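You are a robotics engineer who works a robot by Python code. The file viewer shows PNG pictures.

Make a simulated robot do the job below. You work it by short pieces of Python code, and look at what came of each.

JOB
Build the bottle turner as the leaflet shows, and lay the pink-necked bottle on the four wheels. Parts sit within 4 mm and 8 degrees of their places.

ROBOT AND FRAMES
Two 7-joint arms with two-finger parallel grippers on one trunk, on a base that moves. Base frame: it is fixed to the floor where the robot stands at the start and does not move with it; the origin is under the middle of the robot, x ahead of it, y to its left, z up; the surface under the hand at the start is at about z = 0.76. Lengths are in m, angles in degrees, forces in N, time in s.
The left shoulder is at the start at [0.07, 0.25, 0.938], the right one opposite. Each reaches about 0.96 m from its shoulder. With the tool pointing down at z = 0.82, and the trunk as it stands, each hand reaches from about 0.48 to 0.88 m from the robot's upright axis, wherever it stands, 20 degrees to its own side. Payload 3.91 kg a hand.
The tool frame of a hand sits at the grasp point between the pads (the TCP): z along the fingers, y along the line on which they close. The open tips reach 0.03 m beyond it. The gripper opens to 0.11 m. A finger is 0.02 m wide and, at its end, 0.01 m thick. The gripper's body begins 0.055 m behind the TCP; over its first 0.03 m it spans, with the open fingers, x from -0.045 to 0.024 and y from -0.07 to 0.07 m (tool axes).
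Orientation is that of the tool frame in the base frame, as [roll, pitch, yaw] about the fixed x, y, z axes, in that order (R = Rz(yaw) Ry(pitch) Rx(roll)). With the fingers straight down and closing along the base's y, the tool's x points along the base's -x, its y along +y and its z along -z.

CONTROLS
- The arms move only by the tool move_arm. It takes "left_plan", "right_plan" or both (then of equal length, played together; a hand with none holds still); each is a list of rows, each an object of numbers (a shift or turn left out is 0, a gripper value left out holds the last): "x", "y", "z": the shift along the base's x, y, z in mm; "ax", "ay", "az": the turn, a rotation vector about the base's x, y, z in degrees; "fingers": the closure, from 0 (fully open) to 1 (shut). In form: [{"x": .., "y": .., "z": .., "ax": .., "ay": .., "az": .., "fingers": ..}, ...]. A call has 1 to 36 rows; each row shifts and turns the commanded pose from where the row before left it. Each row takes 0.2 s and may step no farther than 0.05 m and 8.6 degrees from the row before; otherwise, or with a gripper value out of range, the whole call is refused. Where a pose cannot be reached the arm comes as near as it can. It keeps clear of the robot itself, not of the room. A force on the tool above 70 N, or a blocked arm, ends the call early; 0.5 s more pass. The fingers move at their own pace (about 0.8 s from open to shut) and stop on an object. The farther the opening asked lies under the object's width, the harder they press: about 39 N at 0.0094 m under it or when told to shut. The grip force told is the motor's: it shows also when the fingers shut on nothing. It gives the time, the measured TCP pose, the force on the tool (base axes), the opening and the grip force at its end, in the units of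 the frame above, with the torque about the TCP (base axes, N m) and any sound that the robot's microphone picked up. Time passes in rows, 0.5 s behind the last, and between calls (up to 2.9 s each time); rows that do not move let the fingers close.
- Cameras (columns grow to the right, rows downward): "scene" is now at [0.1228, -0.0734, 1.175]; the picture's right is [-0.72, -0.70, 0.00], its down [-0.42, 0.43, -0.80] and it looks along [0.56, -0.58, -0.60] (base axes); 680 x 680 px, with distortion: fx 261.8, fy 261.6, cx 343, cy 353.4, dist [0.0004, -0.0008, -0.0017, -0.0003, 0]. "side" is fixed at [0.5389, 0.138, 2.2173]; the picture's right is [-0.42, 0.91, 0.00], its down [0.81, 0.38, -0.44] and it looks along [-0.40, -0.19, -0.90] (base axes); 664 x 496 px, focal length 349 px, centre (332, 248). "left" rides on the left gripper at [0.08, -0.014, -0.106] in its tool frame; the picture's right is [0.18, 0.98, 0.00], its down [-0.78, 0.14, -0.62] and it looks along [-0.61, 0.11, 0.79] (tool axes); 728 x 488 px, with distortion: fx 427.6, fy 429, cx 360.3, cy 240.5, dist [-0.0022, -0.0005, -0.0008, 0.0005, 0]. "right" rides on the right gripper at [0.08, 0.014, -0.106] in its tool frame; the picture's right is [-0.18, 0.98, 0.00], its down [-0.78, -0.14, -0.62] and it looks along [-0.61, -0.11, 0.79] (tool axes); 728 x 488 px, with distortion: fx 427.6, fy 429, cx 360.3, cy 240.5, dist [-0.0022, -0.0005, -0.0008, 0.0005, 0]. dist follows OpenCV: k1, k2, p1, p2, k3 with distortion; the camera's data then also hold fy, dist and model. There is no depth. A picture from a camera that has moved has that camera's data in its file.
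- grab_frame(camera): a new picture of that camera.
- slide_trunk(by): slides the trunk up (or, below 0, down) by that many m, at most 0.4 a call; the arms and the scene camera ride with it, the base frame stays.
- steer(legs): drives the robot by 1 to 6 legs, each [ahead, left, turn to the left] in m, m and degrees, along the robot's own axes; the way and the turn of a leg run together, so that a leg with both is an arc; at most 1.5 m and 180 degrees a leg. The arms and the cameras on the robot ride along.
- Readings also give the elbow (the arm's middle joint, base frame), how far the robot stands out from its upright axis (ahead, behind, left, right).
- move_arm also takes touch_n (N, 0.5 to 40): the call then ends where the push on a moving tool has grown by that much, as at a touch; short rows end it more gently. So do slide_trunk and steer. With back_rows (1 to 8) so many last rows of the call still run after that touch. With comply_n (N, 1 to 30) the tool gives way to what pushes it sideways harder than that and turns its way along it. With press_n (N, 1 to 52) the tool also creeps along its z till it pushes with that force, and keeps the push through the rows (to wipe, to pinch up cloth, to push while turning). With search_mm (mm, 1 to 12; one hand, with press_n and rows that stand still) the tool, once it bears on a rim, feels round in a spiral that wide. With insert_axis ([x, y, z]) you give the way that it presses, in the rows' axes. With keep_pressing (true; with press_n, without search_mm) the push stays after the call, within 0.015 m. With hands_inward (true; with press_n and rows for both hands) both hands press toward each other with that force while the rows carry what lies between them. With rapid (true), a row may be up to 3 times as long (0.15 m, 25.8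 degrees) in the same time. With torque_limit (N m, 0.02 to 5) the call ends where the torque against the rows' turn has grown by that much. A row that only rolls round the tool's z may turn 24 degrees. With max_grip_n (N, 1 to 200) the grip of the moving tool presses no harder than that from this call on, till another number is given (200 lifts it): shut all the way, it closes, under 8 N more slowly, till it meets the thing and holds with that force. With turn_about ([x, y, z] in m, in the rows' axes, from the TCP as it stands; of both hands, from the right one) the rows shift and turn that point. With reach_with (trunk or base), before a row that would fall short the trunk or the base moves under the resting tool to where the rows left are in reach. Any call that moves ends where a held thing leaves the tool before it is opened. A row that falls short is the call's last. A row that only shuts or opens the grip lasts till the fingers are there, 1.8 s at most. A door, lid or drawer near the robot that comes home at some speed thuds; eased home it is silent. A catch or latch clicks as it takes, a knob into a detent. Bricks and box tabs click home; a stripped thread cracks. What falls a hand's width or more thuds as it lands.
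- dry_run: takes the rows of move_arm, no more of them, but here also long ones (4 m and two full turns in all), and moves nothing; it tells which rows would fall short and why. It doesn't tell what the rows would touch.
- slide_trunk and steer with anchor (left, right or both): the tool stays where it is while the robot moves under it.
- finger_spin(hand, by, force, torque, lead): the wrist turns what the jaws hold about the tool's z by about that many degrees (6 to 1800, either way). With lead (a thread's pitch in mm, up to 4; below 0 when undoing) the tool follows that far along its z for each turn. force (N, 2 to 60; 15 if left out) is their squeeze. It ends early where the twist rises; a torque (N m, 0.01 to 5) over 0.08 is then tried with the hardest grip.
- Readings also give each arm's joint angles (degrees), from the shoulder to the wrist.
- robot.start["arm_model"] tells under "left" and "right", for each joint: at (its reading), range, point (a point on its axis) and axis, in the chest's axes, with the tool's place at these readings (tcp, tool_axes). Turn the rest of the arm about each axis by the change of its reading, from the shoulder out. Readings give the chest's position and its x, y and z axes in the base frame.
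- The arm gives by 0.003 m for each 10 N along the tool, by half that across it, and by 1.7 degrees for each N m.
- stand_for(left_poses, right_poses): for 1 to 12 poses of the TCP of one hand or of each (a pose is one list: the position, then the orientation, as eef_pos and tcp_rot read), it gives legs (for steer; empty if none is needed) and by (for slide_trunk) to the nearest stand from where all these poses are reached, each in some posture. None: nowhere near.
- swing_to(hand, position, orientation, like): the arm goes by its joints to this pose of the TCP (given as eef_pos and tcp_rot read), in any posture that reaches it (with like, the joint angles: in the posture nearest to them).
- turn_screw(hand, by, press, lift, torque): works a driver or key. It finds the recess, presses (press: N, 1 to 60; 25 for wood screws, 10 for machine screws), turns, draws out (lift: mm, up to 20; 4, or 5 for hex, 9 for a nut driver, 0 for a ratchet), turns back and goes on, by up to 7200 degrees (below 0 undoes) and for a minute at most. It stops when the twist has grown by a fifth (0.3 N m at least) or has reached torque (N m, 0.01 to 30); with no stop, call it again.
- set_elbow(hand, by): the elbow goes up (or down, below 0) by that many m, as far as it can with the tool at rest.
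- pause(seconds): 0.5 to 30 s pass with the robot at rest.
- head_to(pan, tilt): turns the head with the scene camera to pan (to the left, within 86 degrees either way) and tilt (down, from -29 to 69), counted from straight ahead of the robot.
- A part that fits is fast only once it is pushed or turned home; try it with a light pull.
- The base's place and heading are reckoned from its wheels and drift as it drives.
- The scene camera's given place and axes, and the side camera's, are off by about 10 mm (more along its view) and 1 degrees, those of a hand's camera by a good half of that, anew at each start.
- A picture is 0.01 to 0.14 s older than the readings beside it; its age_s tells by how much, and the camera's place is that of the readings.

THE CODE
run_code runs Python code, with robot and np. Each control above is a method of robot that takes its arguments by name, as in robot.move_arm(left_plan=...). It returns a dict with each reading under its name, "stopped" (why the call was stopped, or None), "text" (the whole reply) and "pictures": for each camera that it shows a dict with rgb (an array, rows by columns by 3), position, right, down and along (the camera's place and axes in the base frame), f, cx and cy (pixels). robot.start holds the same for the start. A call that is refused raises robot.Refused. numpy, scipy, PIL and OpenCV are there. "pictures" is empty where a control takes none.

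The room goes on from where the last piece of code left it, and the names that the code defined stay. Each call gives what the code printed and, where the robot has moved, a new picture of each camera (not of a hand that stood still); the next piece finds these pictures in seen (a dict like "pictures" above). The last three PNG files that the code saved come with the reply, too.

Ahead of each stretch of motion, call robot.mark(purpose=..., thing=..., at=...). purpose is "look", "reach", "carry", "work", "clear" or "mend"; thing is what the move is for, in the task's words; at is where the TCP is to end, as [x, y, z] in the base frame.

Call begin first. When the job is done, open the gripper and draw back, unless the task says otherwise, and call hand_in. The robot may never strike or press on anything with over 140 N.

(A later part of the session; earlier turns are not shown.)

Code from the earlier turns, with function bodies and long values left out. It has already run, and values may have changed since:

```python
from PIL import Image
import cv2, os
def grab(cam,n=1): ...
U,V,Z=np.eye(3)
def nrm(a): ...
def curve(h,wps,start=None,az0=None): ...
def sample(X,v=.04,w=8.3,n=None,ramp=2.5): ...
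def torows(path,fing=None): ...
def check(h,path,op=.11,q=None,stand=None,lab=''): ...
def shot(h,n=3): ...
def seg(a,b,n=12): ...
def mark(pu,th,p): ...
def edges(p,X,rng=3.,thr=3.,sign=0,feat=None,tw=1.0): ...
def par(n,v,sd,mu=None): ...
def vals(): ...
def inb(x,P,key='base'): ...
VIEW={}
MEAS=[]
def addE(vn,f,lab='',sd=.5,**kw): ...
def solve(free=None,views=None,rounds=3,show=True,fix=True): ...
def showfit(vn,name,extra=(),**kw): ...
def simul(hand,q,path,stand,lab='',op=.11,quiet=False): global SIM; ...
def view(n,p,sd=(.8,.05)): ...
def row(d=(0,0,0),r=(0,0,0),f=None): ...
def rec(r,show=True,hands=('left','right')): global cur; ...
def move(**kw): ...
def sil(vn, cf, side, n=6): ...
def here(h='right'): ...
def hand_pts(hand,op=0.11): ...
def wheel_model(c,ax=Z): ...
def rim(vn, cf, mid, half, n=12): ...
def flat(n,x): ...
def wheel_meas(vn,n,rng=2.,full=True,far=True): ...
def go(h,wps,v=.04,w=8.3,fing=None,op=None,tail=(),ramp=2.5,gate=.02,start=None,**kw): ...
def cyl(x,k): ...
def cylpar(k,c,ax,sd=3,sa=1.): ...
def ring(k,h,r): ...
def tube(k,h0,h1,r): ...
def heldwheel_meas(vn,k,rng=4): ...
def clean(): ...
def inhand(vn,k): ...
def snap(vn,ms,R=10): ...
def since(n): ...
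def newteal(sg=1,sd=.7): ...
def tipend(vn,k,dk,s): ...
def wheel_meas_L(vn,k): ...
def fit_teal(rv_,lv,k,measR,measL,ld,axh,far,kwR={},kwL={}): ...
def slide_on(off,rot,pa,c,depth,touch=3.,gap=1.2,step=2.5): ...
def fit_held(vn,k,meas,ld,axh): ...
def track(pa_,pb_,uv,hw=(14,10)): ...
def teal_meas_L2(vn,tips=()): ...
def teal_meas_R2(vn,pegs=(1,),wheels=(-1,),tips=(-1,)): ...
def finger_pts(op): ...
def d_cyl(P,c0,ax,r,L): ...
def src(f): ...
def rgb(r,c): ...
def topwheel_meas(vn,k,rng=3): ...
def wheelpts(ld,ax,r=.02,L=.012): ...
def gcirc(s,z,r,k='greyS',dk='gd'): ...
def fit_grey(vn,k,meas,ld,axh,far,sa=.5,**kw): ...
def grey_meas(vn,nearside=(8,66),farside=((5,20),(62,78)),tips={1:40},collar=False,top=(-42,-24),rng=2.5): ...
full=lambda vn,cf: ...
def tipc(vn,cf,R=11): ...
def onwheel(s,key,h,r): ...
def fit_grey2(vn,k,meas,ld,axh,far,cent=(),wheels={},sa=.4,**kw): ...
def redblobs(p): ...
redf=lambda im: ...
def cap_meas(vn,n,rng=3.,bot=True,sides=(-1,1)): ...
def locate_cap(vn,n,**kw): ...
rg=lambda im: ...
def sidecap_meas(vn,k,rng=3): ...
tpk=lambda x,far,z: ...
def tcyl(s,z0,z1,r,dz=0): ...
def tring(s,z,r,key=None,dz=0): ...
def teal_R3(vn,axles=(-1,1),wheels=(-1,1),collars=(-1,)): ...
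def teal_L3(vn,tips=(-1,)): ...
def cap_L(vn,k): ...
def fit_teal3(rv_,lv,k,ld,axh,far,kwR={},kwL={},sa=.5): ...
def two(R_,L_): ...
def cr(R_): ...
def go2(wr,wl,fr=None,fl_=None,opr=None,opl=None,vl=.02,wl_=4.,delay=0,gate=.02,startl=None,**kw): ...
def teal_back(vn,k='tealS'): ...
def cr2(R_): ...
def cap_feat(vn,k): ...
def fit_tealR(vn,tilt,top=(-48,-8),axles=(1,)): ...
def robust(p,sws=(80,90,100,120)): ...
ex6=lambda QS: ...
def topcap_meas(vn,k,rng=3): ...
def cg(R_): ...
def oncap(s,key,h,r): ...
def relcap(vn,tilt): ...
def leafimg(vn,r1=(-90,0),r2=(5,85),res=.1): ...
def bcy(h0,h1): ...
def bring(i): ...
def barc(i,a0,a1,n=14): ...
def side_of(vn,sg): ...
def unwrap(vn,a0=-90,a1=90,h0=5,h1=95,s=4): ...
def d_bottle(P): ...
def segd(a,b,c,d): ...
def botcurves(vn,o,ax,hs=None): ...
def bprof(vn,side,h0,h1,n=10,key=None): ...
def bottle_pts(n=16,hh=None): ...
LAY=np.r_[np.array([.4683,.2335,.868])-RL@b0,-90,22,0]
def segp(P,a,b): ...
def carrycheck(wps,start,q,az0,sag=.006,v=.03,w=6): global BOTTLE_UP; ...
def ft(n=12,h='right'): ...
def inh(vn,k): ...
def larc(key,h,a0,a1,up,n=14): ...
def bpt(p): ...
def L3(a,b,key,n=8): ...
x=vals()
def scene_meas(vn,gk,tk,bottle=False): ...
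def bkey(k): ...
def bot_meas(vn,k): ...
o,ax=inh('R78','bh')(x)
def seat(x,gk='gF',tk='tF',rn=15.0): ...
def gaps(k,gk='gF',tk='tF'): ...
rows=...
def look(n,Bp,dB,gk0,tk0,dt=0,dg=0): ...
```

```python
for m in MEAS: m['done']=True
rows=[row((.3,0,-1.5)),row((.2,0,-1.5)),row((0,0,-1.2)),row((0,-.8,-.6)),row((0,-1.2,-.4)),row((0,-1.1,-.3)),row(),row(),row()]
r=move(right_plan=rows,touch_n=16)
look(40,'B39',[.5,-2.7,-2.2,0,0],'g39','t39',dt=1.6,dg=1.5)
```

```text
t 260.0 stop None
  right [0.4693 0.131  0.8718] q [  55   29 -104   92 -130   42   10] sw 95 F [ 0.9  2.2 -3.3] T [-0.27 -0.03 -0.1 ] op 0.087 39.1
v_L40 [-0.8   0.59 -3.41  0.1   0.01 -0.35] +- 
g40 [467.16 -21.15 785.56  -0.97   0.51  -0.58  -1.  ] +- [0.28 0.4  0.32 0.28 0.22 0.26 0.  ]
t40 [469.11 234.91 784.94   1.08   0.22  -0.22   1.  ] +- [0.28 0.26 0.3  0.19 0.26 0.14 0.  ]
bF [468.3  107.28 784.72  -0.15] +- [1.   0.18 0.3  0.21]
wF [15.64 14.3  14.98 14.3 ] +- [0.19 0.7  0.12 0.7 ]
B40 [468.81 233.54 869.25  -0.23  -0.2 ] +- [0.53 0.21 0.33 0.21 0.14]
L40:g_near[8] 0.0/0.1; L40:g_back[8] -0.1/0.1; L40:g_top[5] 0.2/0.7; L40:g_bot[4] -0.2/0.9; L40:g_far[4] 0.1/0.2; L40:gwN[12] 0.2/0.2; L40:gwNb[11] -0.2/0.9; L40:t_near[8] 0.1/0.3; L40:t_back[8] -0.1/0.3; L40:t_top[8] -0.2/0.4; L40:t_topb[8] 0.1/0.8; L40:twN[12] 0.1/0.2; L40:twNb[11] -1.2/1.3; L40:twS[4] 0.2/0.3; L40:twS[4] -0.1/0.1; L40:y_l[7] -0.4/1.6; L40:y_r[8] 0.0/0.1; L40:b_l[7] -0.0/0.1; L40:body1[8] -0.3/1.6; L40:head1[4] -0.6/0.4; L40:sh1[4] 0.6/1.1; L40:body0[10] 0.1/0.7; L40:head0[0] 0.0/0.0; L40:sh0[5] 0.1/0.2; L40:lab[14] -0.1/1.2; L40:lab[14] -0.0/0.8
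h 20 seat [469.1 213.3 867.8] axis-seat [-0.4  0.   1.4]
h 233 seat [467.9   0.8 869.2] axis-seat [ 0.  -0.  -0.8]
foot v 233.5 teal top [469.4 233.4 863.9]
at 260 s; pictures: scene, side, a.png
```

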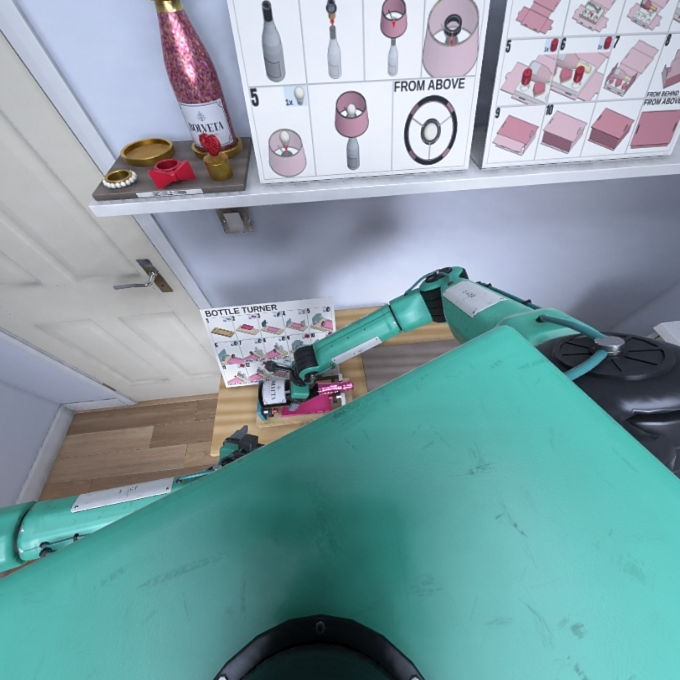

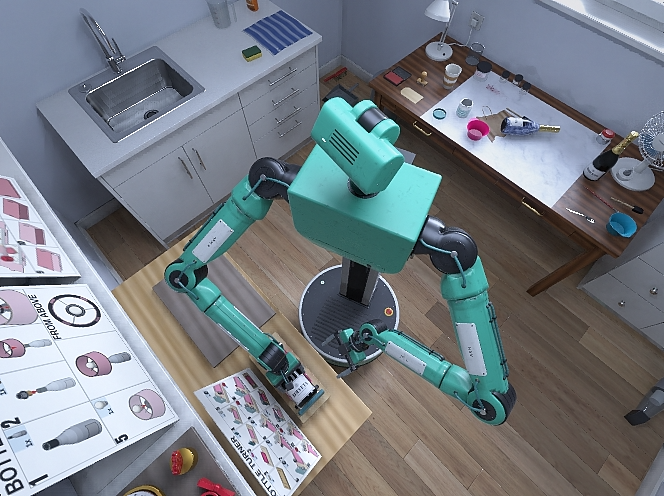

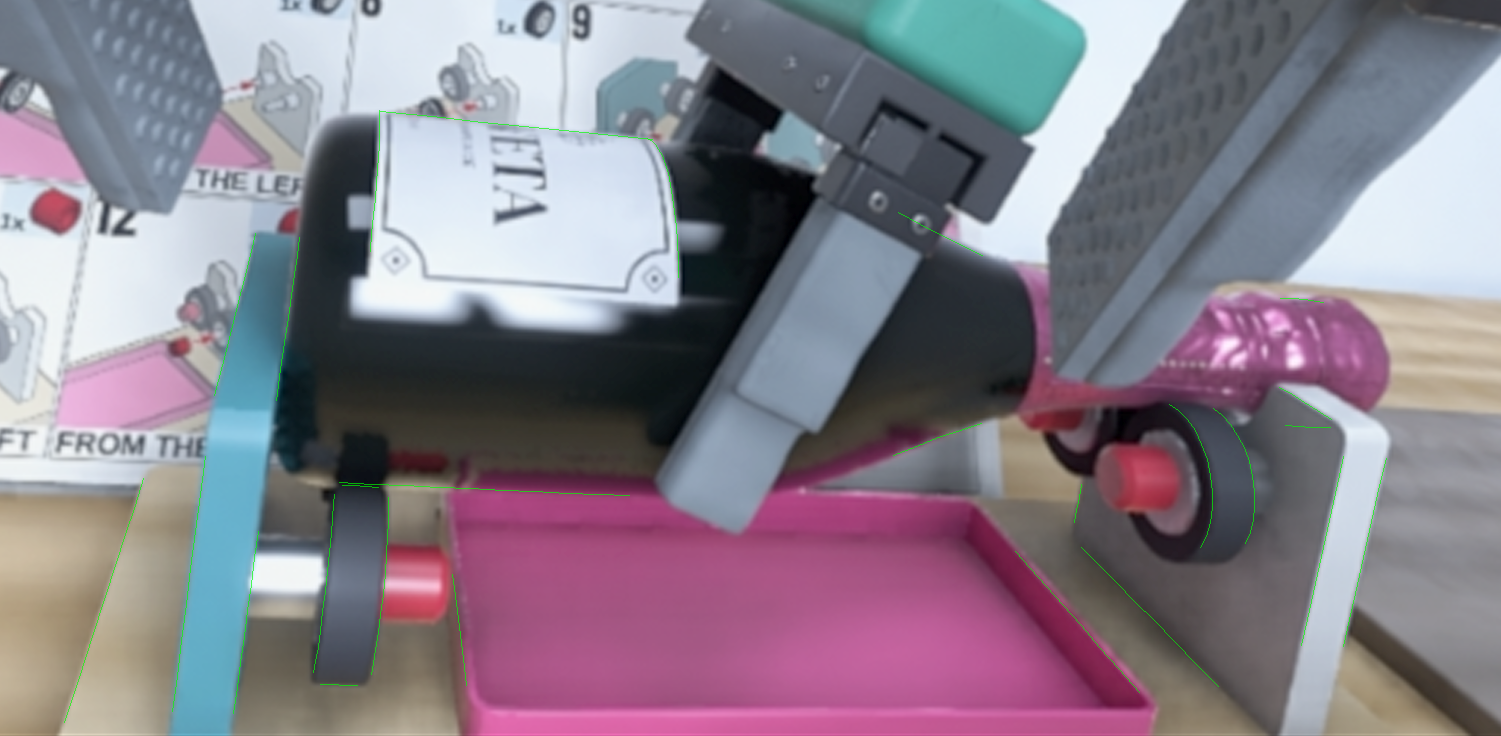

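```python
for m in MEAS: m['done']=True
a=here('right')
END=np.r_[.44,.10,1.06,-90,20,0]
wps=[a+np.r_[0,-.012,.07,0,0,0],END]
p=sample(curve('right',wps),v=.035); check('right',p,.11); print(SIM['Q'].round()[::2])
print(robot.dry_run(right_plan=torows(p))['text'])
assert min(SIM['arm'],SIM['hand'])>.04
mark('clear','pink-necked bottle',END)
r=move(right_plan=[row((.1,.3,-1.0)),row(f=0.)])
assert cur['right_opening']>.105
r=go('right',wps,v=.035,ramp=3)
pR=shot('right',6); view('R79',pR,sd=(1.5,.15))
look(41,'B40',[0,0,0,0,0],'g40','t40')
```

```text
r n=8    [  69   39 -100  120 -123   60   19] sw 94 arm 0.070 hand 0.070@0 err 0.000
[[  55.   30. -104.   94. -130.   43.   11.   95.]
 [  60.   34. -103.  103. -128.   47.   13.   95.]
 [  64.   37. -101.  112. -126.   54.   15.   94.]
 [  68.   39. -100.  119. -123.   59.   18.   94.]]
every row is in reach
t 260.7 stop None
  right [0.469  0.1303 0.8684] q [  54   29 -104   92 -130   41   10] sw 95 F [0.5 0.3 0.2] T [ 0.02 -0.   -0.02] op 0.1101 0.1
r n=9    [  69   39 -100  120 -123   60   19] sw 94 arm 0.070 hand 0.066@0 err 0.000
t 263.0 stop None
  right [0.4405 0.1013 1.0605] q [  70   38 -101  120 -122   59   19] sw 95 F [ 0.2 -0.3  0. ] T [0.03 0.01 0.04] op 0.1101 0.1
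  at [0.4391 0.101  1.0607] [-89.84  20.02   0.09] off mm [-0.9  1.   0.7]
v_L41 [-0.81  0.6  -3.41  0.1   0.   -0.35] +- 
g41 [467.05 -20.84 785.6   -1.04   0.47  -0.71  -1.  ] +- [0.28 0.38 0.3  0.25 0.21 0.26 0.  ]
t41 [469.02 235.16 784.86   1.08   0.13  -0.15   1.  ] +- [0.28 0.26 0.3  0.19 0.26 0.14 0.  ]
bF [468.3  107.42 784.72  -0.11] +- [1.   0.17 0.3  0.21]
wF [15.39 14.3  15.03 14.3 ] +- [0.18 0.7  0.12 0.7 ]
B41 [468.81 233.8  868.9   -0.19  -0.23] +- [0.54 0.21 0.32 0.21 0.13]
L41:g_near[8] 0.0/0.1; L41:g_back[8] -0.1/0.1; L41:g_top[5] 0.1/0.7; L41:g_bot[7] -0.2/0.2; L41:g_far[4] 0.1/0.1; L41:gwN[11] 0.2/0.3; L41:gwNb[11] -0.3/0.9; L41:t_near[8] 0.2/0.1; L41:t_back[8] -0.1/0.4; L41:t_top[8] -0.2/0.4; L41:t_topb[8] 0.1/0.4; L41:twN[12] 0.1/0.2; L41:twNb[11] -1.9/1.4; L41:twS[4] 0.1/0.4; L41:twS[4] -0.1/0.1; L41:y_l[6] -0.4/0.8; L41:y_r[8] 0.3/0.1; L41:b_l[7] 0.0/0.1; L41:body1[8] -0.1/1.4; L41:head1[4] -0.4/0.5; L41:sh1[5] -0.0/0.5; L41:body0[10] 0.1/0.5; L41:head0[0] 0.0/0.0; L41:sh0[5] 0.0/0.3; L41:lab[13] -0.1/1.1; L41:lab[13] 0.0/0.8
h 20 seat [469.  213.6 867.7] axis-seat [-0.3  0.   1.1]
h 233 seat [467.8   1.2 869.2] axis-seat [ 0.2  0.  -1.3]
foot v 233.8 teal top [469.2 233.7 863.8]
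at 263 s; pictures: scene, right, side, a.png
```

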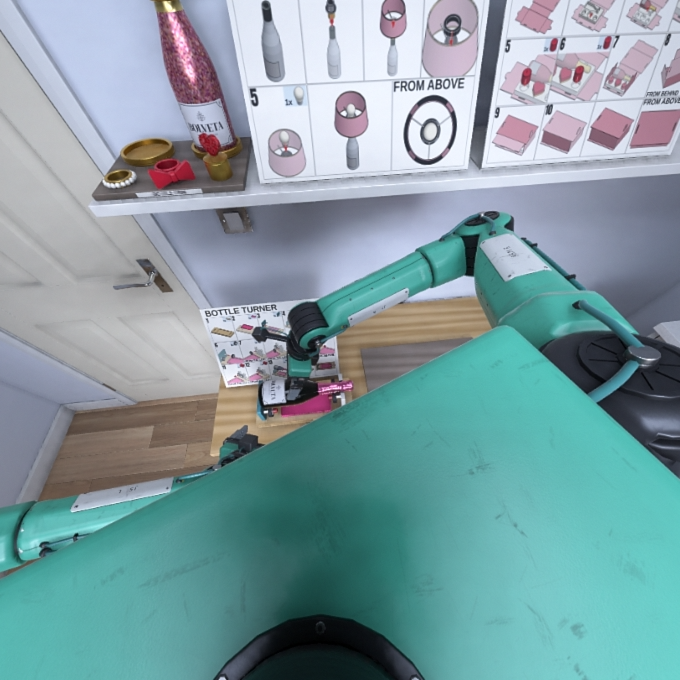

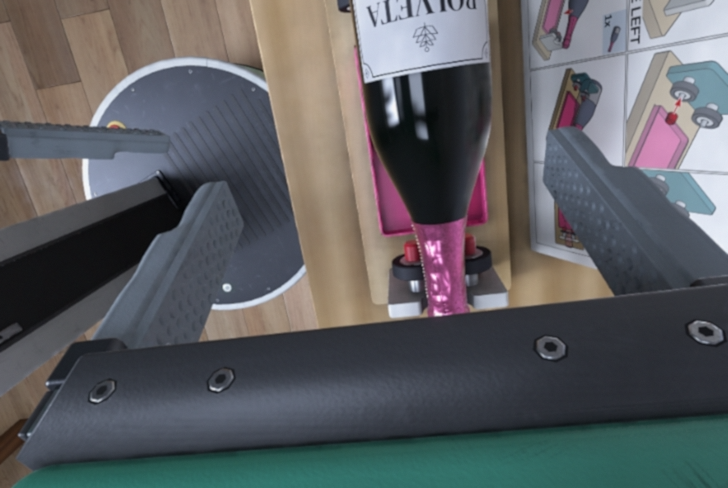

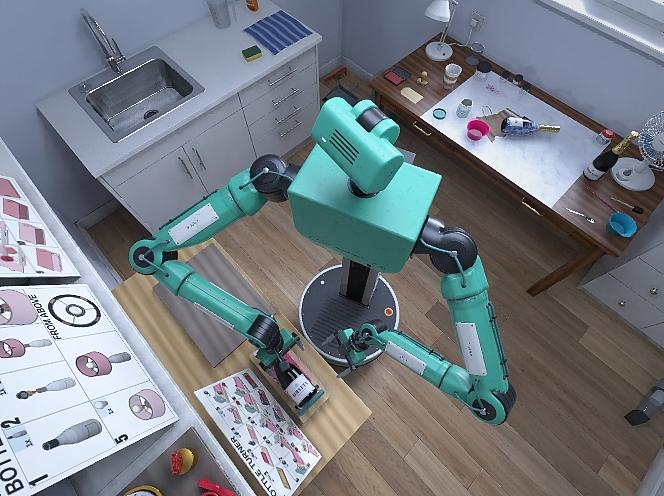

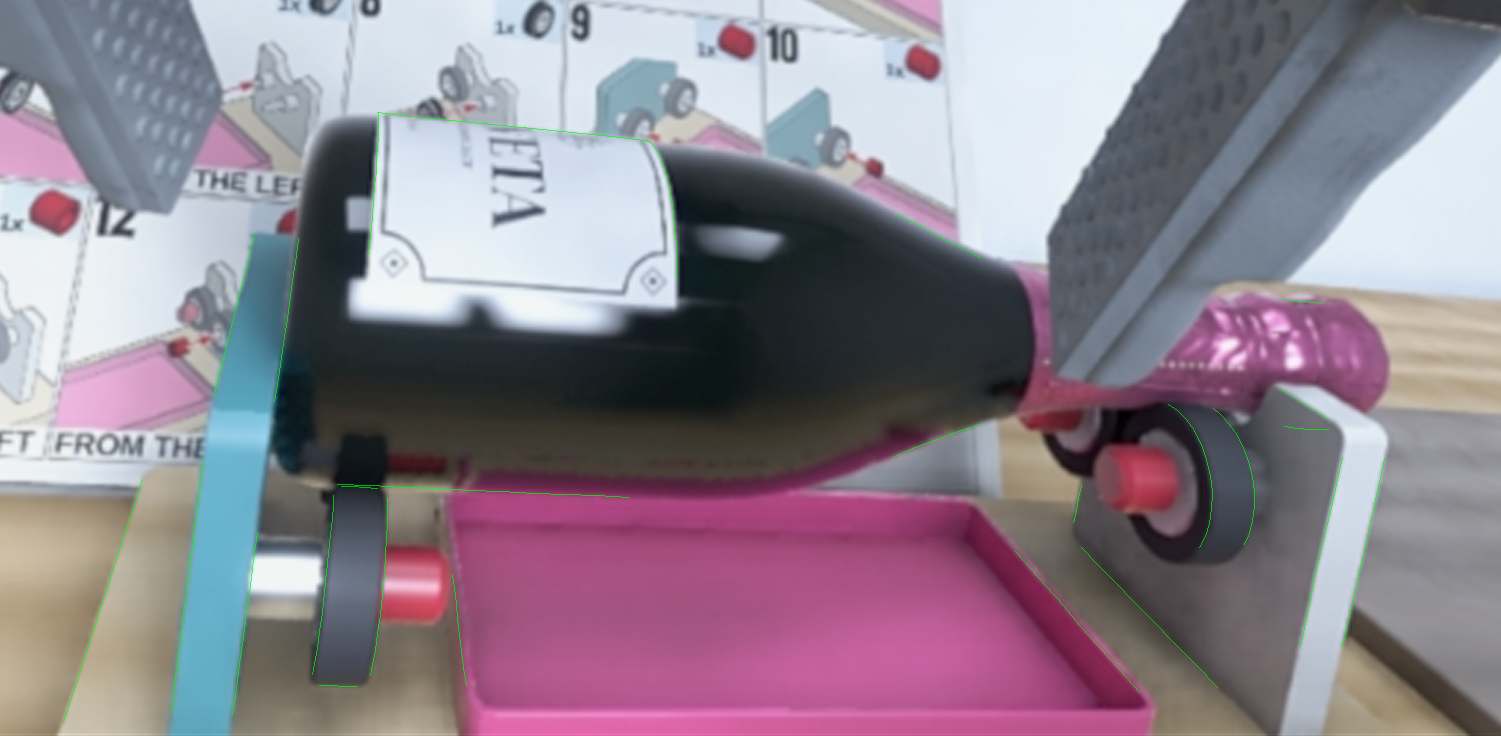

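```python
for m in MEAS: m['done']=True
r=rec(robot.pause(seconds=3))
look(42,'B41',[0,0,0,0,0],'g41','t41')
A=cv2.cvtColor(VIEW['L41']['rgb'],cv2.COLOR_RGB2GRAY).astype(np.float32); B=cv2.cvtColor(VIEW['L42']['rgb'],cv2.COLOR_RGB2GRAY).astype(np.float32)
for nm,(x0,y0,x1,y1) in dict(label=(325,140,440,215),teal=(455,20,505,175),grey=(85,50,190,155)).items():
    print(nm,np.round(cv2.phaseCorrelate(A[y0:y1,x0:x1].copy(),B[y0:y1,x0:x1].copy())[0],2),'diff %.1f'%abs(A-B)[y0:y1,x0:x1].mean())
pR=shot('right',6)
Image.fromarray(pR['rgb']).crop((320,0,560,330)).resize((792,1089),Image.BICUBIC).save('/tmp/b.png')
s0=robot.start['pictures']['side']['rgb']; s1=grab('side',4)['rgb']
Image.fromarray(np.hstack([s0,s1])).save('/tmp/c.png')
x=vals(); print('tray rel base',x['yF'][:3]-x['bF'][:3],'nominal v',x['bdim'][3]); print('faces rel base',x['t42'][1]-x['bF'][1],x['g42'][1]-x['bF'][1],'nominal',x['bdim'][0]-6)
```

```text
t 266.0 stop None
  left [0.3094 0.1993 0.9578] q [  53   40 -119  124  -14  -58   86] sw 100 F [-0.1  0.1  0. ] T [0.02 0.02 0.01] op 0.1096 0.2
  right [0.4406 0.1011 1.0604] q [  70   38 -101  120 -122   59   19] sw 95 F [ 0.1  0.  -0.2] T [-0.02  0.02 -0.01] op 0.1101 0.1
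v_L42 [-0.83  0.6  -3.41  0.1   0.   -0.36] +- 
g42 [466.95 -20.69 785.69  -1.04   0.47  -0.76  -1.  ] +- [0.28 0.38 0.3  0.26 0.21 0.26 0.  ]
t42 [468.98 235.1  784.85   1.     0.08  -0.18   1.  ] +- [0.28 0.26 0.3  0.19 0.26 0.14 0.  ]
bF [468.3  107.49 784.72  -0.14] +- [1.   0.18 0.3  0.21]
wF [15.35 14.3  15.   14.3 ] +- [0.18 0.7  0.12 0.7 ]
B42 [468.76 233.89 868.94  -0.15  -0.24] +- [0.54 0.21 0.32 0.21 0.13]
L42:g_near[8] 0.0/0.1; L42:g_back[8] -0.1/0.1; L42:g_top[5] 0.1/0.7; L42:g_bot[7] -0.1/0.2; L42:g_far[4] 0.1/0.1; L42:gwN[11] 0.2/0.3; L42:gwNb[11] -0.2/0.9; L42:t_near[8] 0.1/0.1; L42:t_back[8] -0.1/0.3; L42:t_top[8] -0.1/0.4; L42:t_topb[8] 0.1/0.4; L42:twN[12] 0.1/0.1; L42:twNb[11] -1.5/1.4; L42:twS[4] -0.0/0.6; L42:twS[4] 0.0/0.1; L42:y_l[7] -0.1/0.9; L42:y_r[8] 0.3/0.1; L42:b_l[7] -0.0/0.1; L42:body1[8] -0.1/1.4; L42:head1[4] -0.5/0.5; L42:sh1[5] 0.0/0.5; L42:body0[10] 0.1/0.5; L42:head0[0] 0.0/0.0; L42:sh0[5] 0.1/0.3; L42:lab[13] -0.1/1.1; L42:lab[14] 0.0/0.8
h 20 seat [469.  213.6 867.7] axis-seat [-0.3  0.   1.1]
h 233 seat [467.7   1.3 869.3] axis-seat [ 0.5  0.  -1.4]
foot v 233.9 teal top [469.1 233.7 863.8]
label [0.11 0.51] diff 2.0
teal [0.04 0.  ] diff 1.5
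grey [0.1  0.03] diff 1.4
tray rel base [ 1.4006 -7.3785 10.1045] nominal v -7.0208640499143025
faces rel base 127.61288021413192 -128.18317203697438 nominal 127.55041689110345
at 266 s; pictures: scene, side, a.png, b.png, c.png
```

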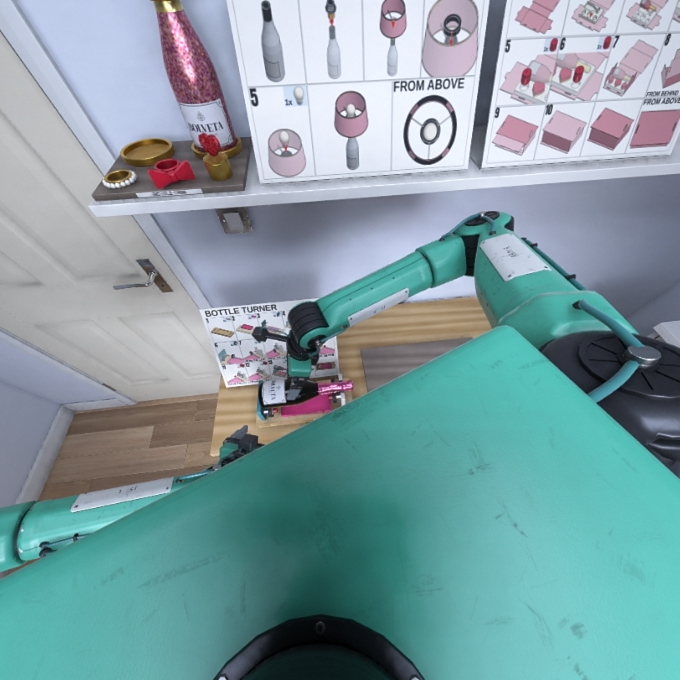

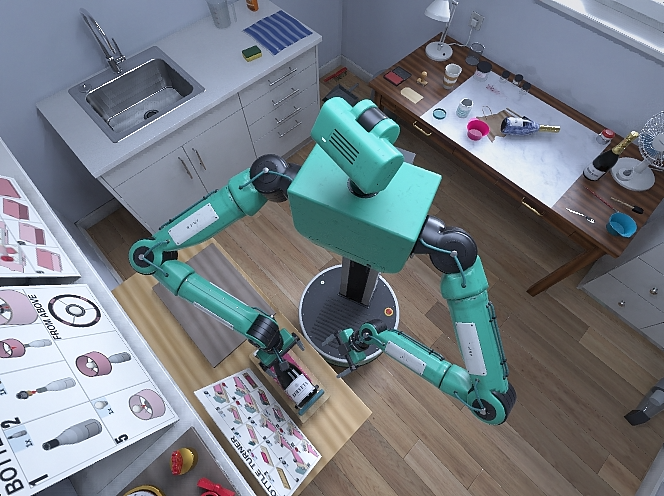

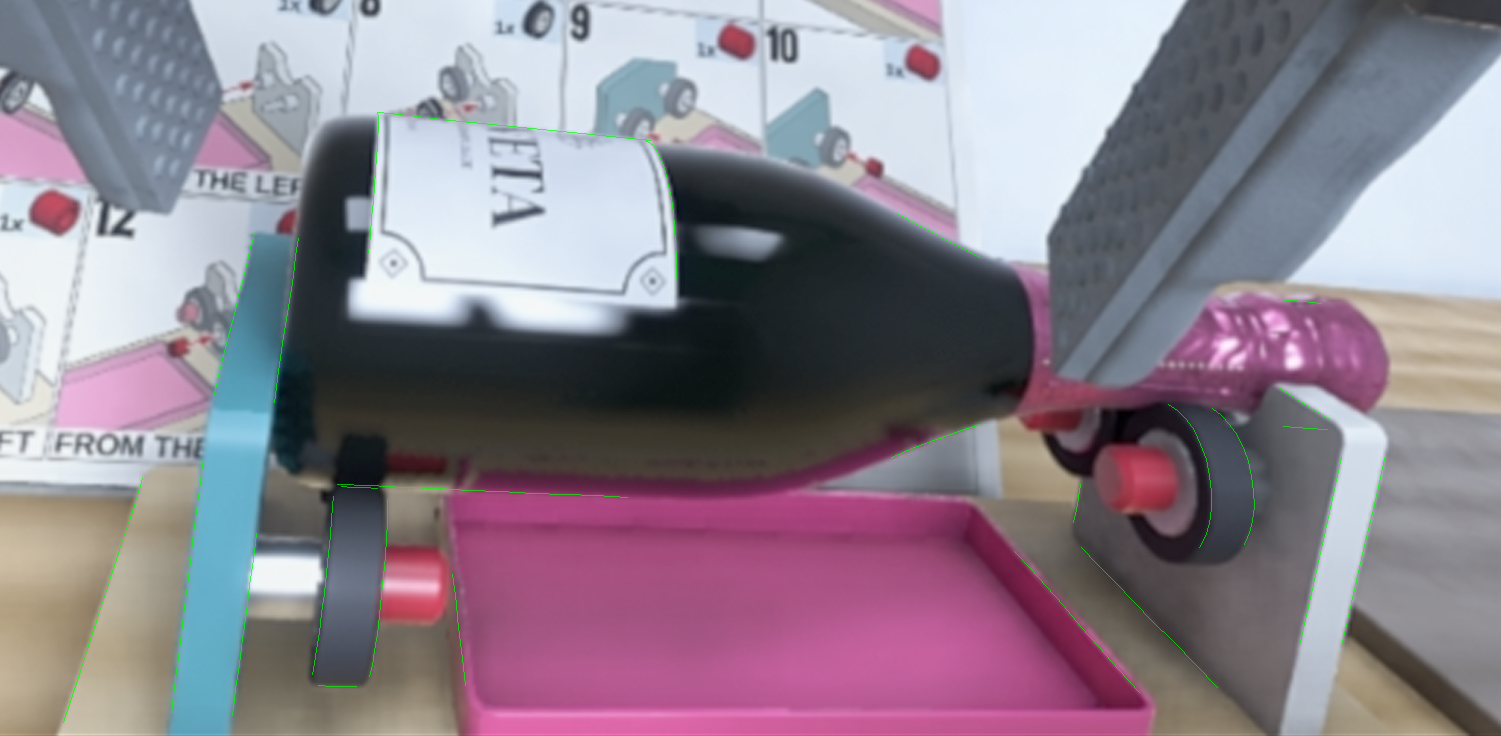

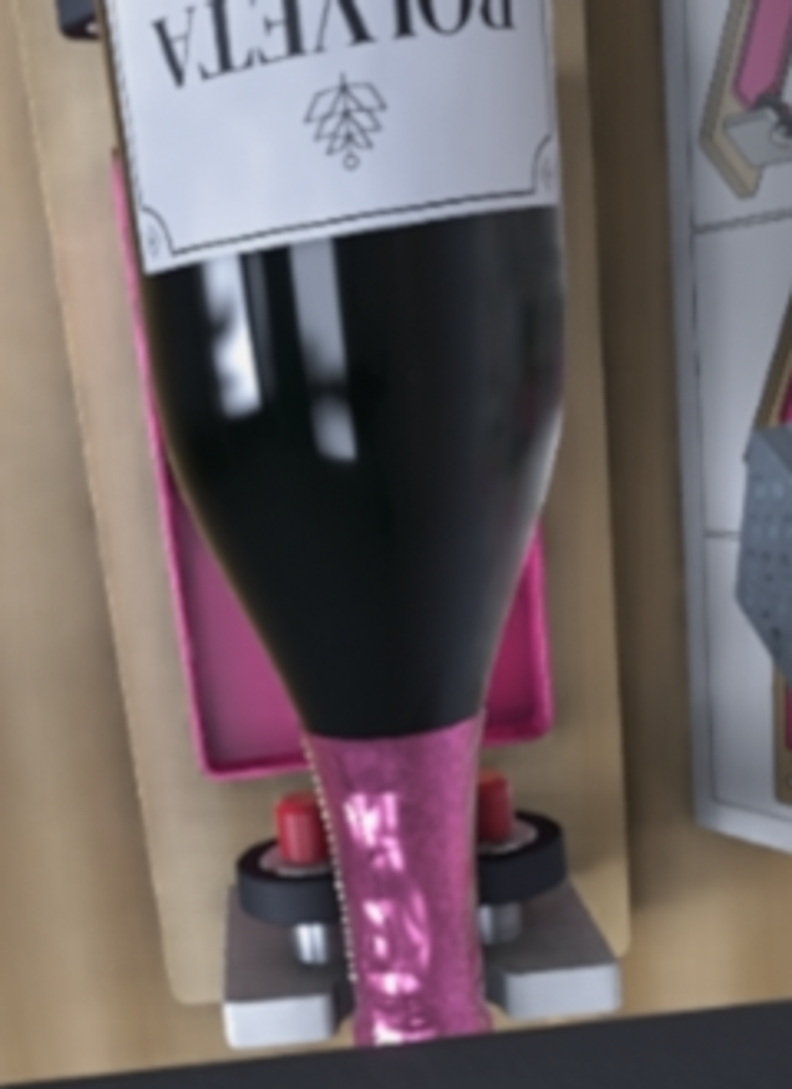

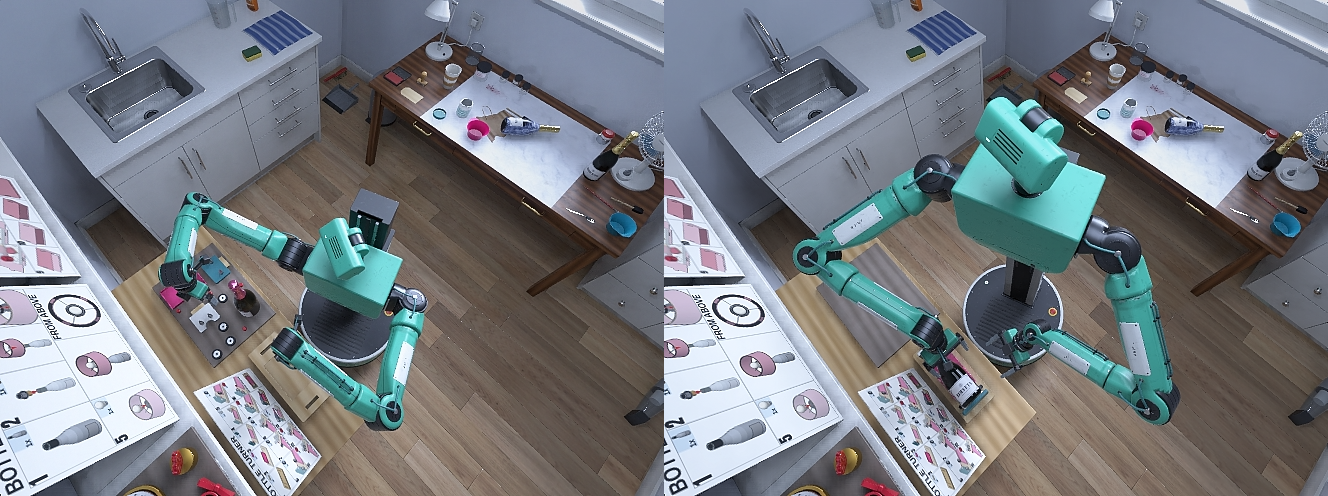

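Request:
hand_in()

```text
Handed in.
```

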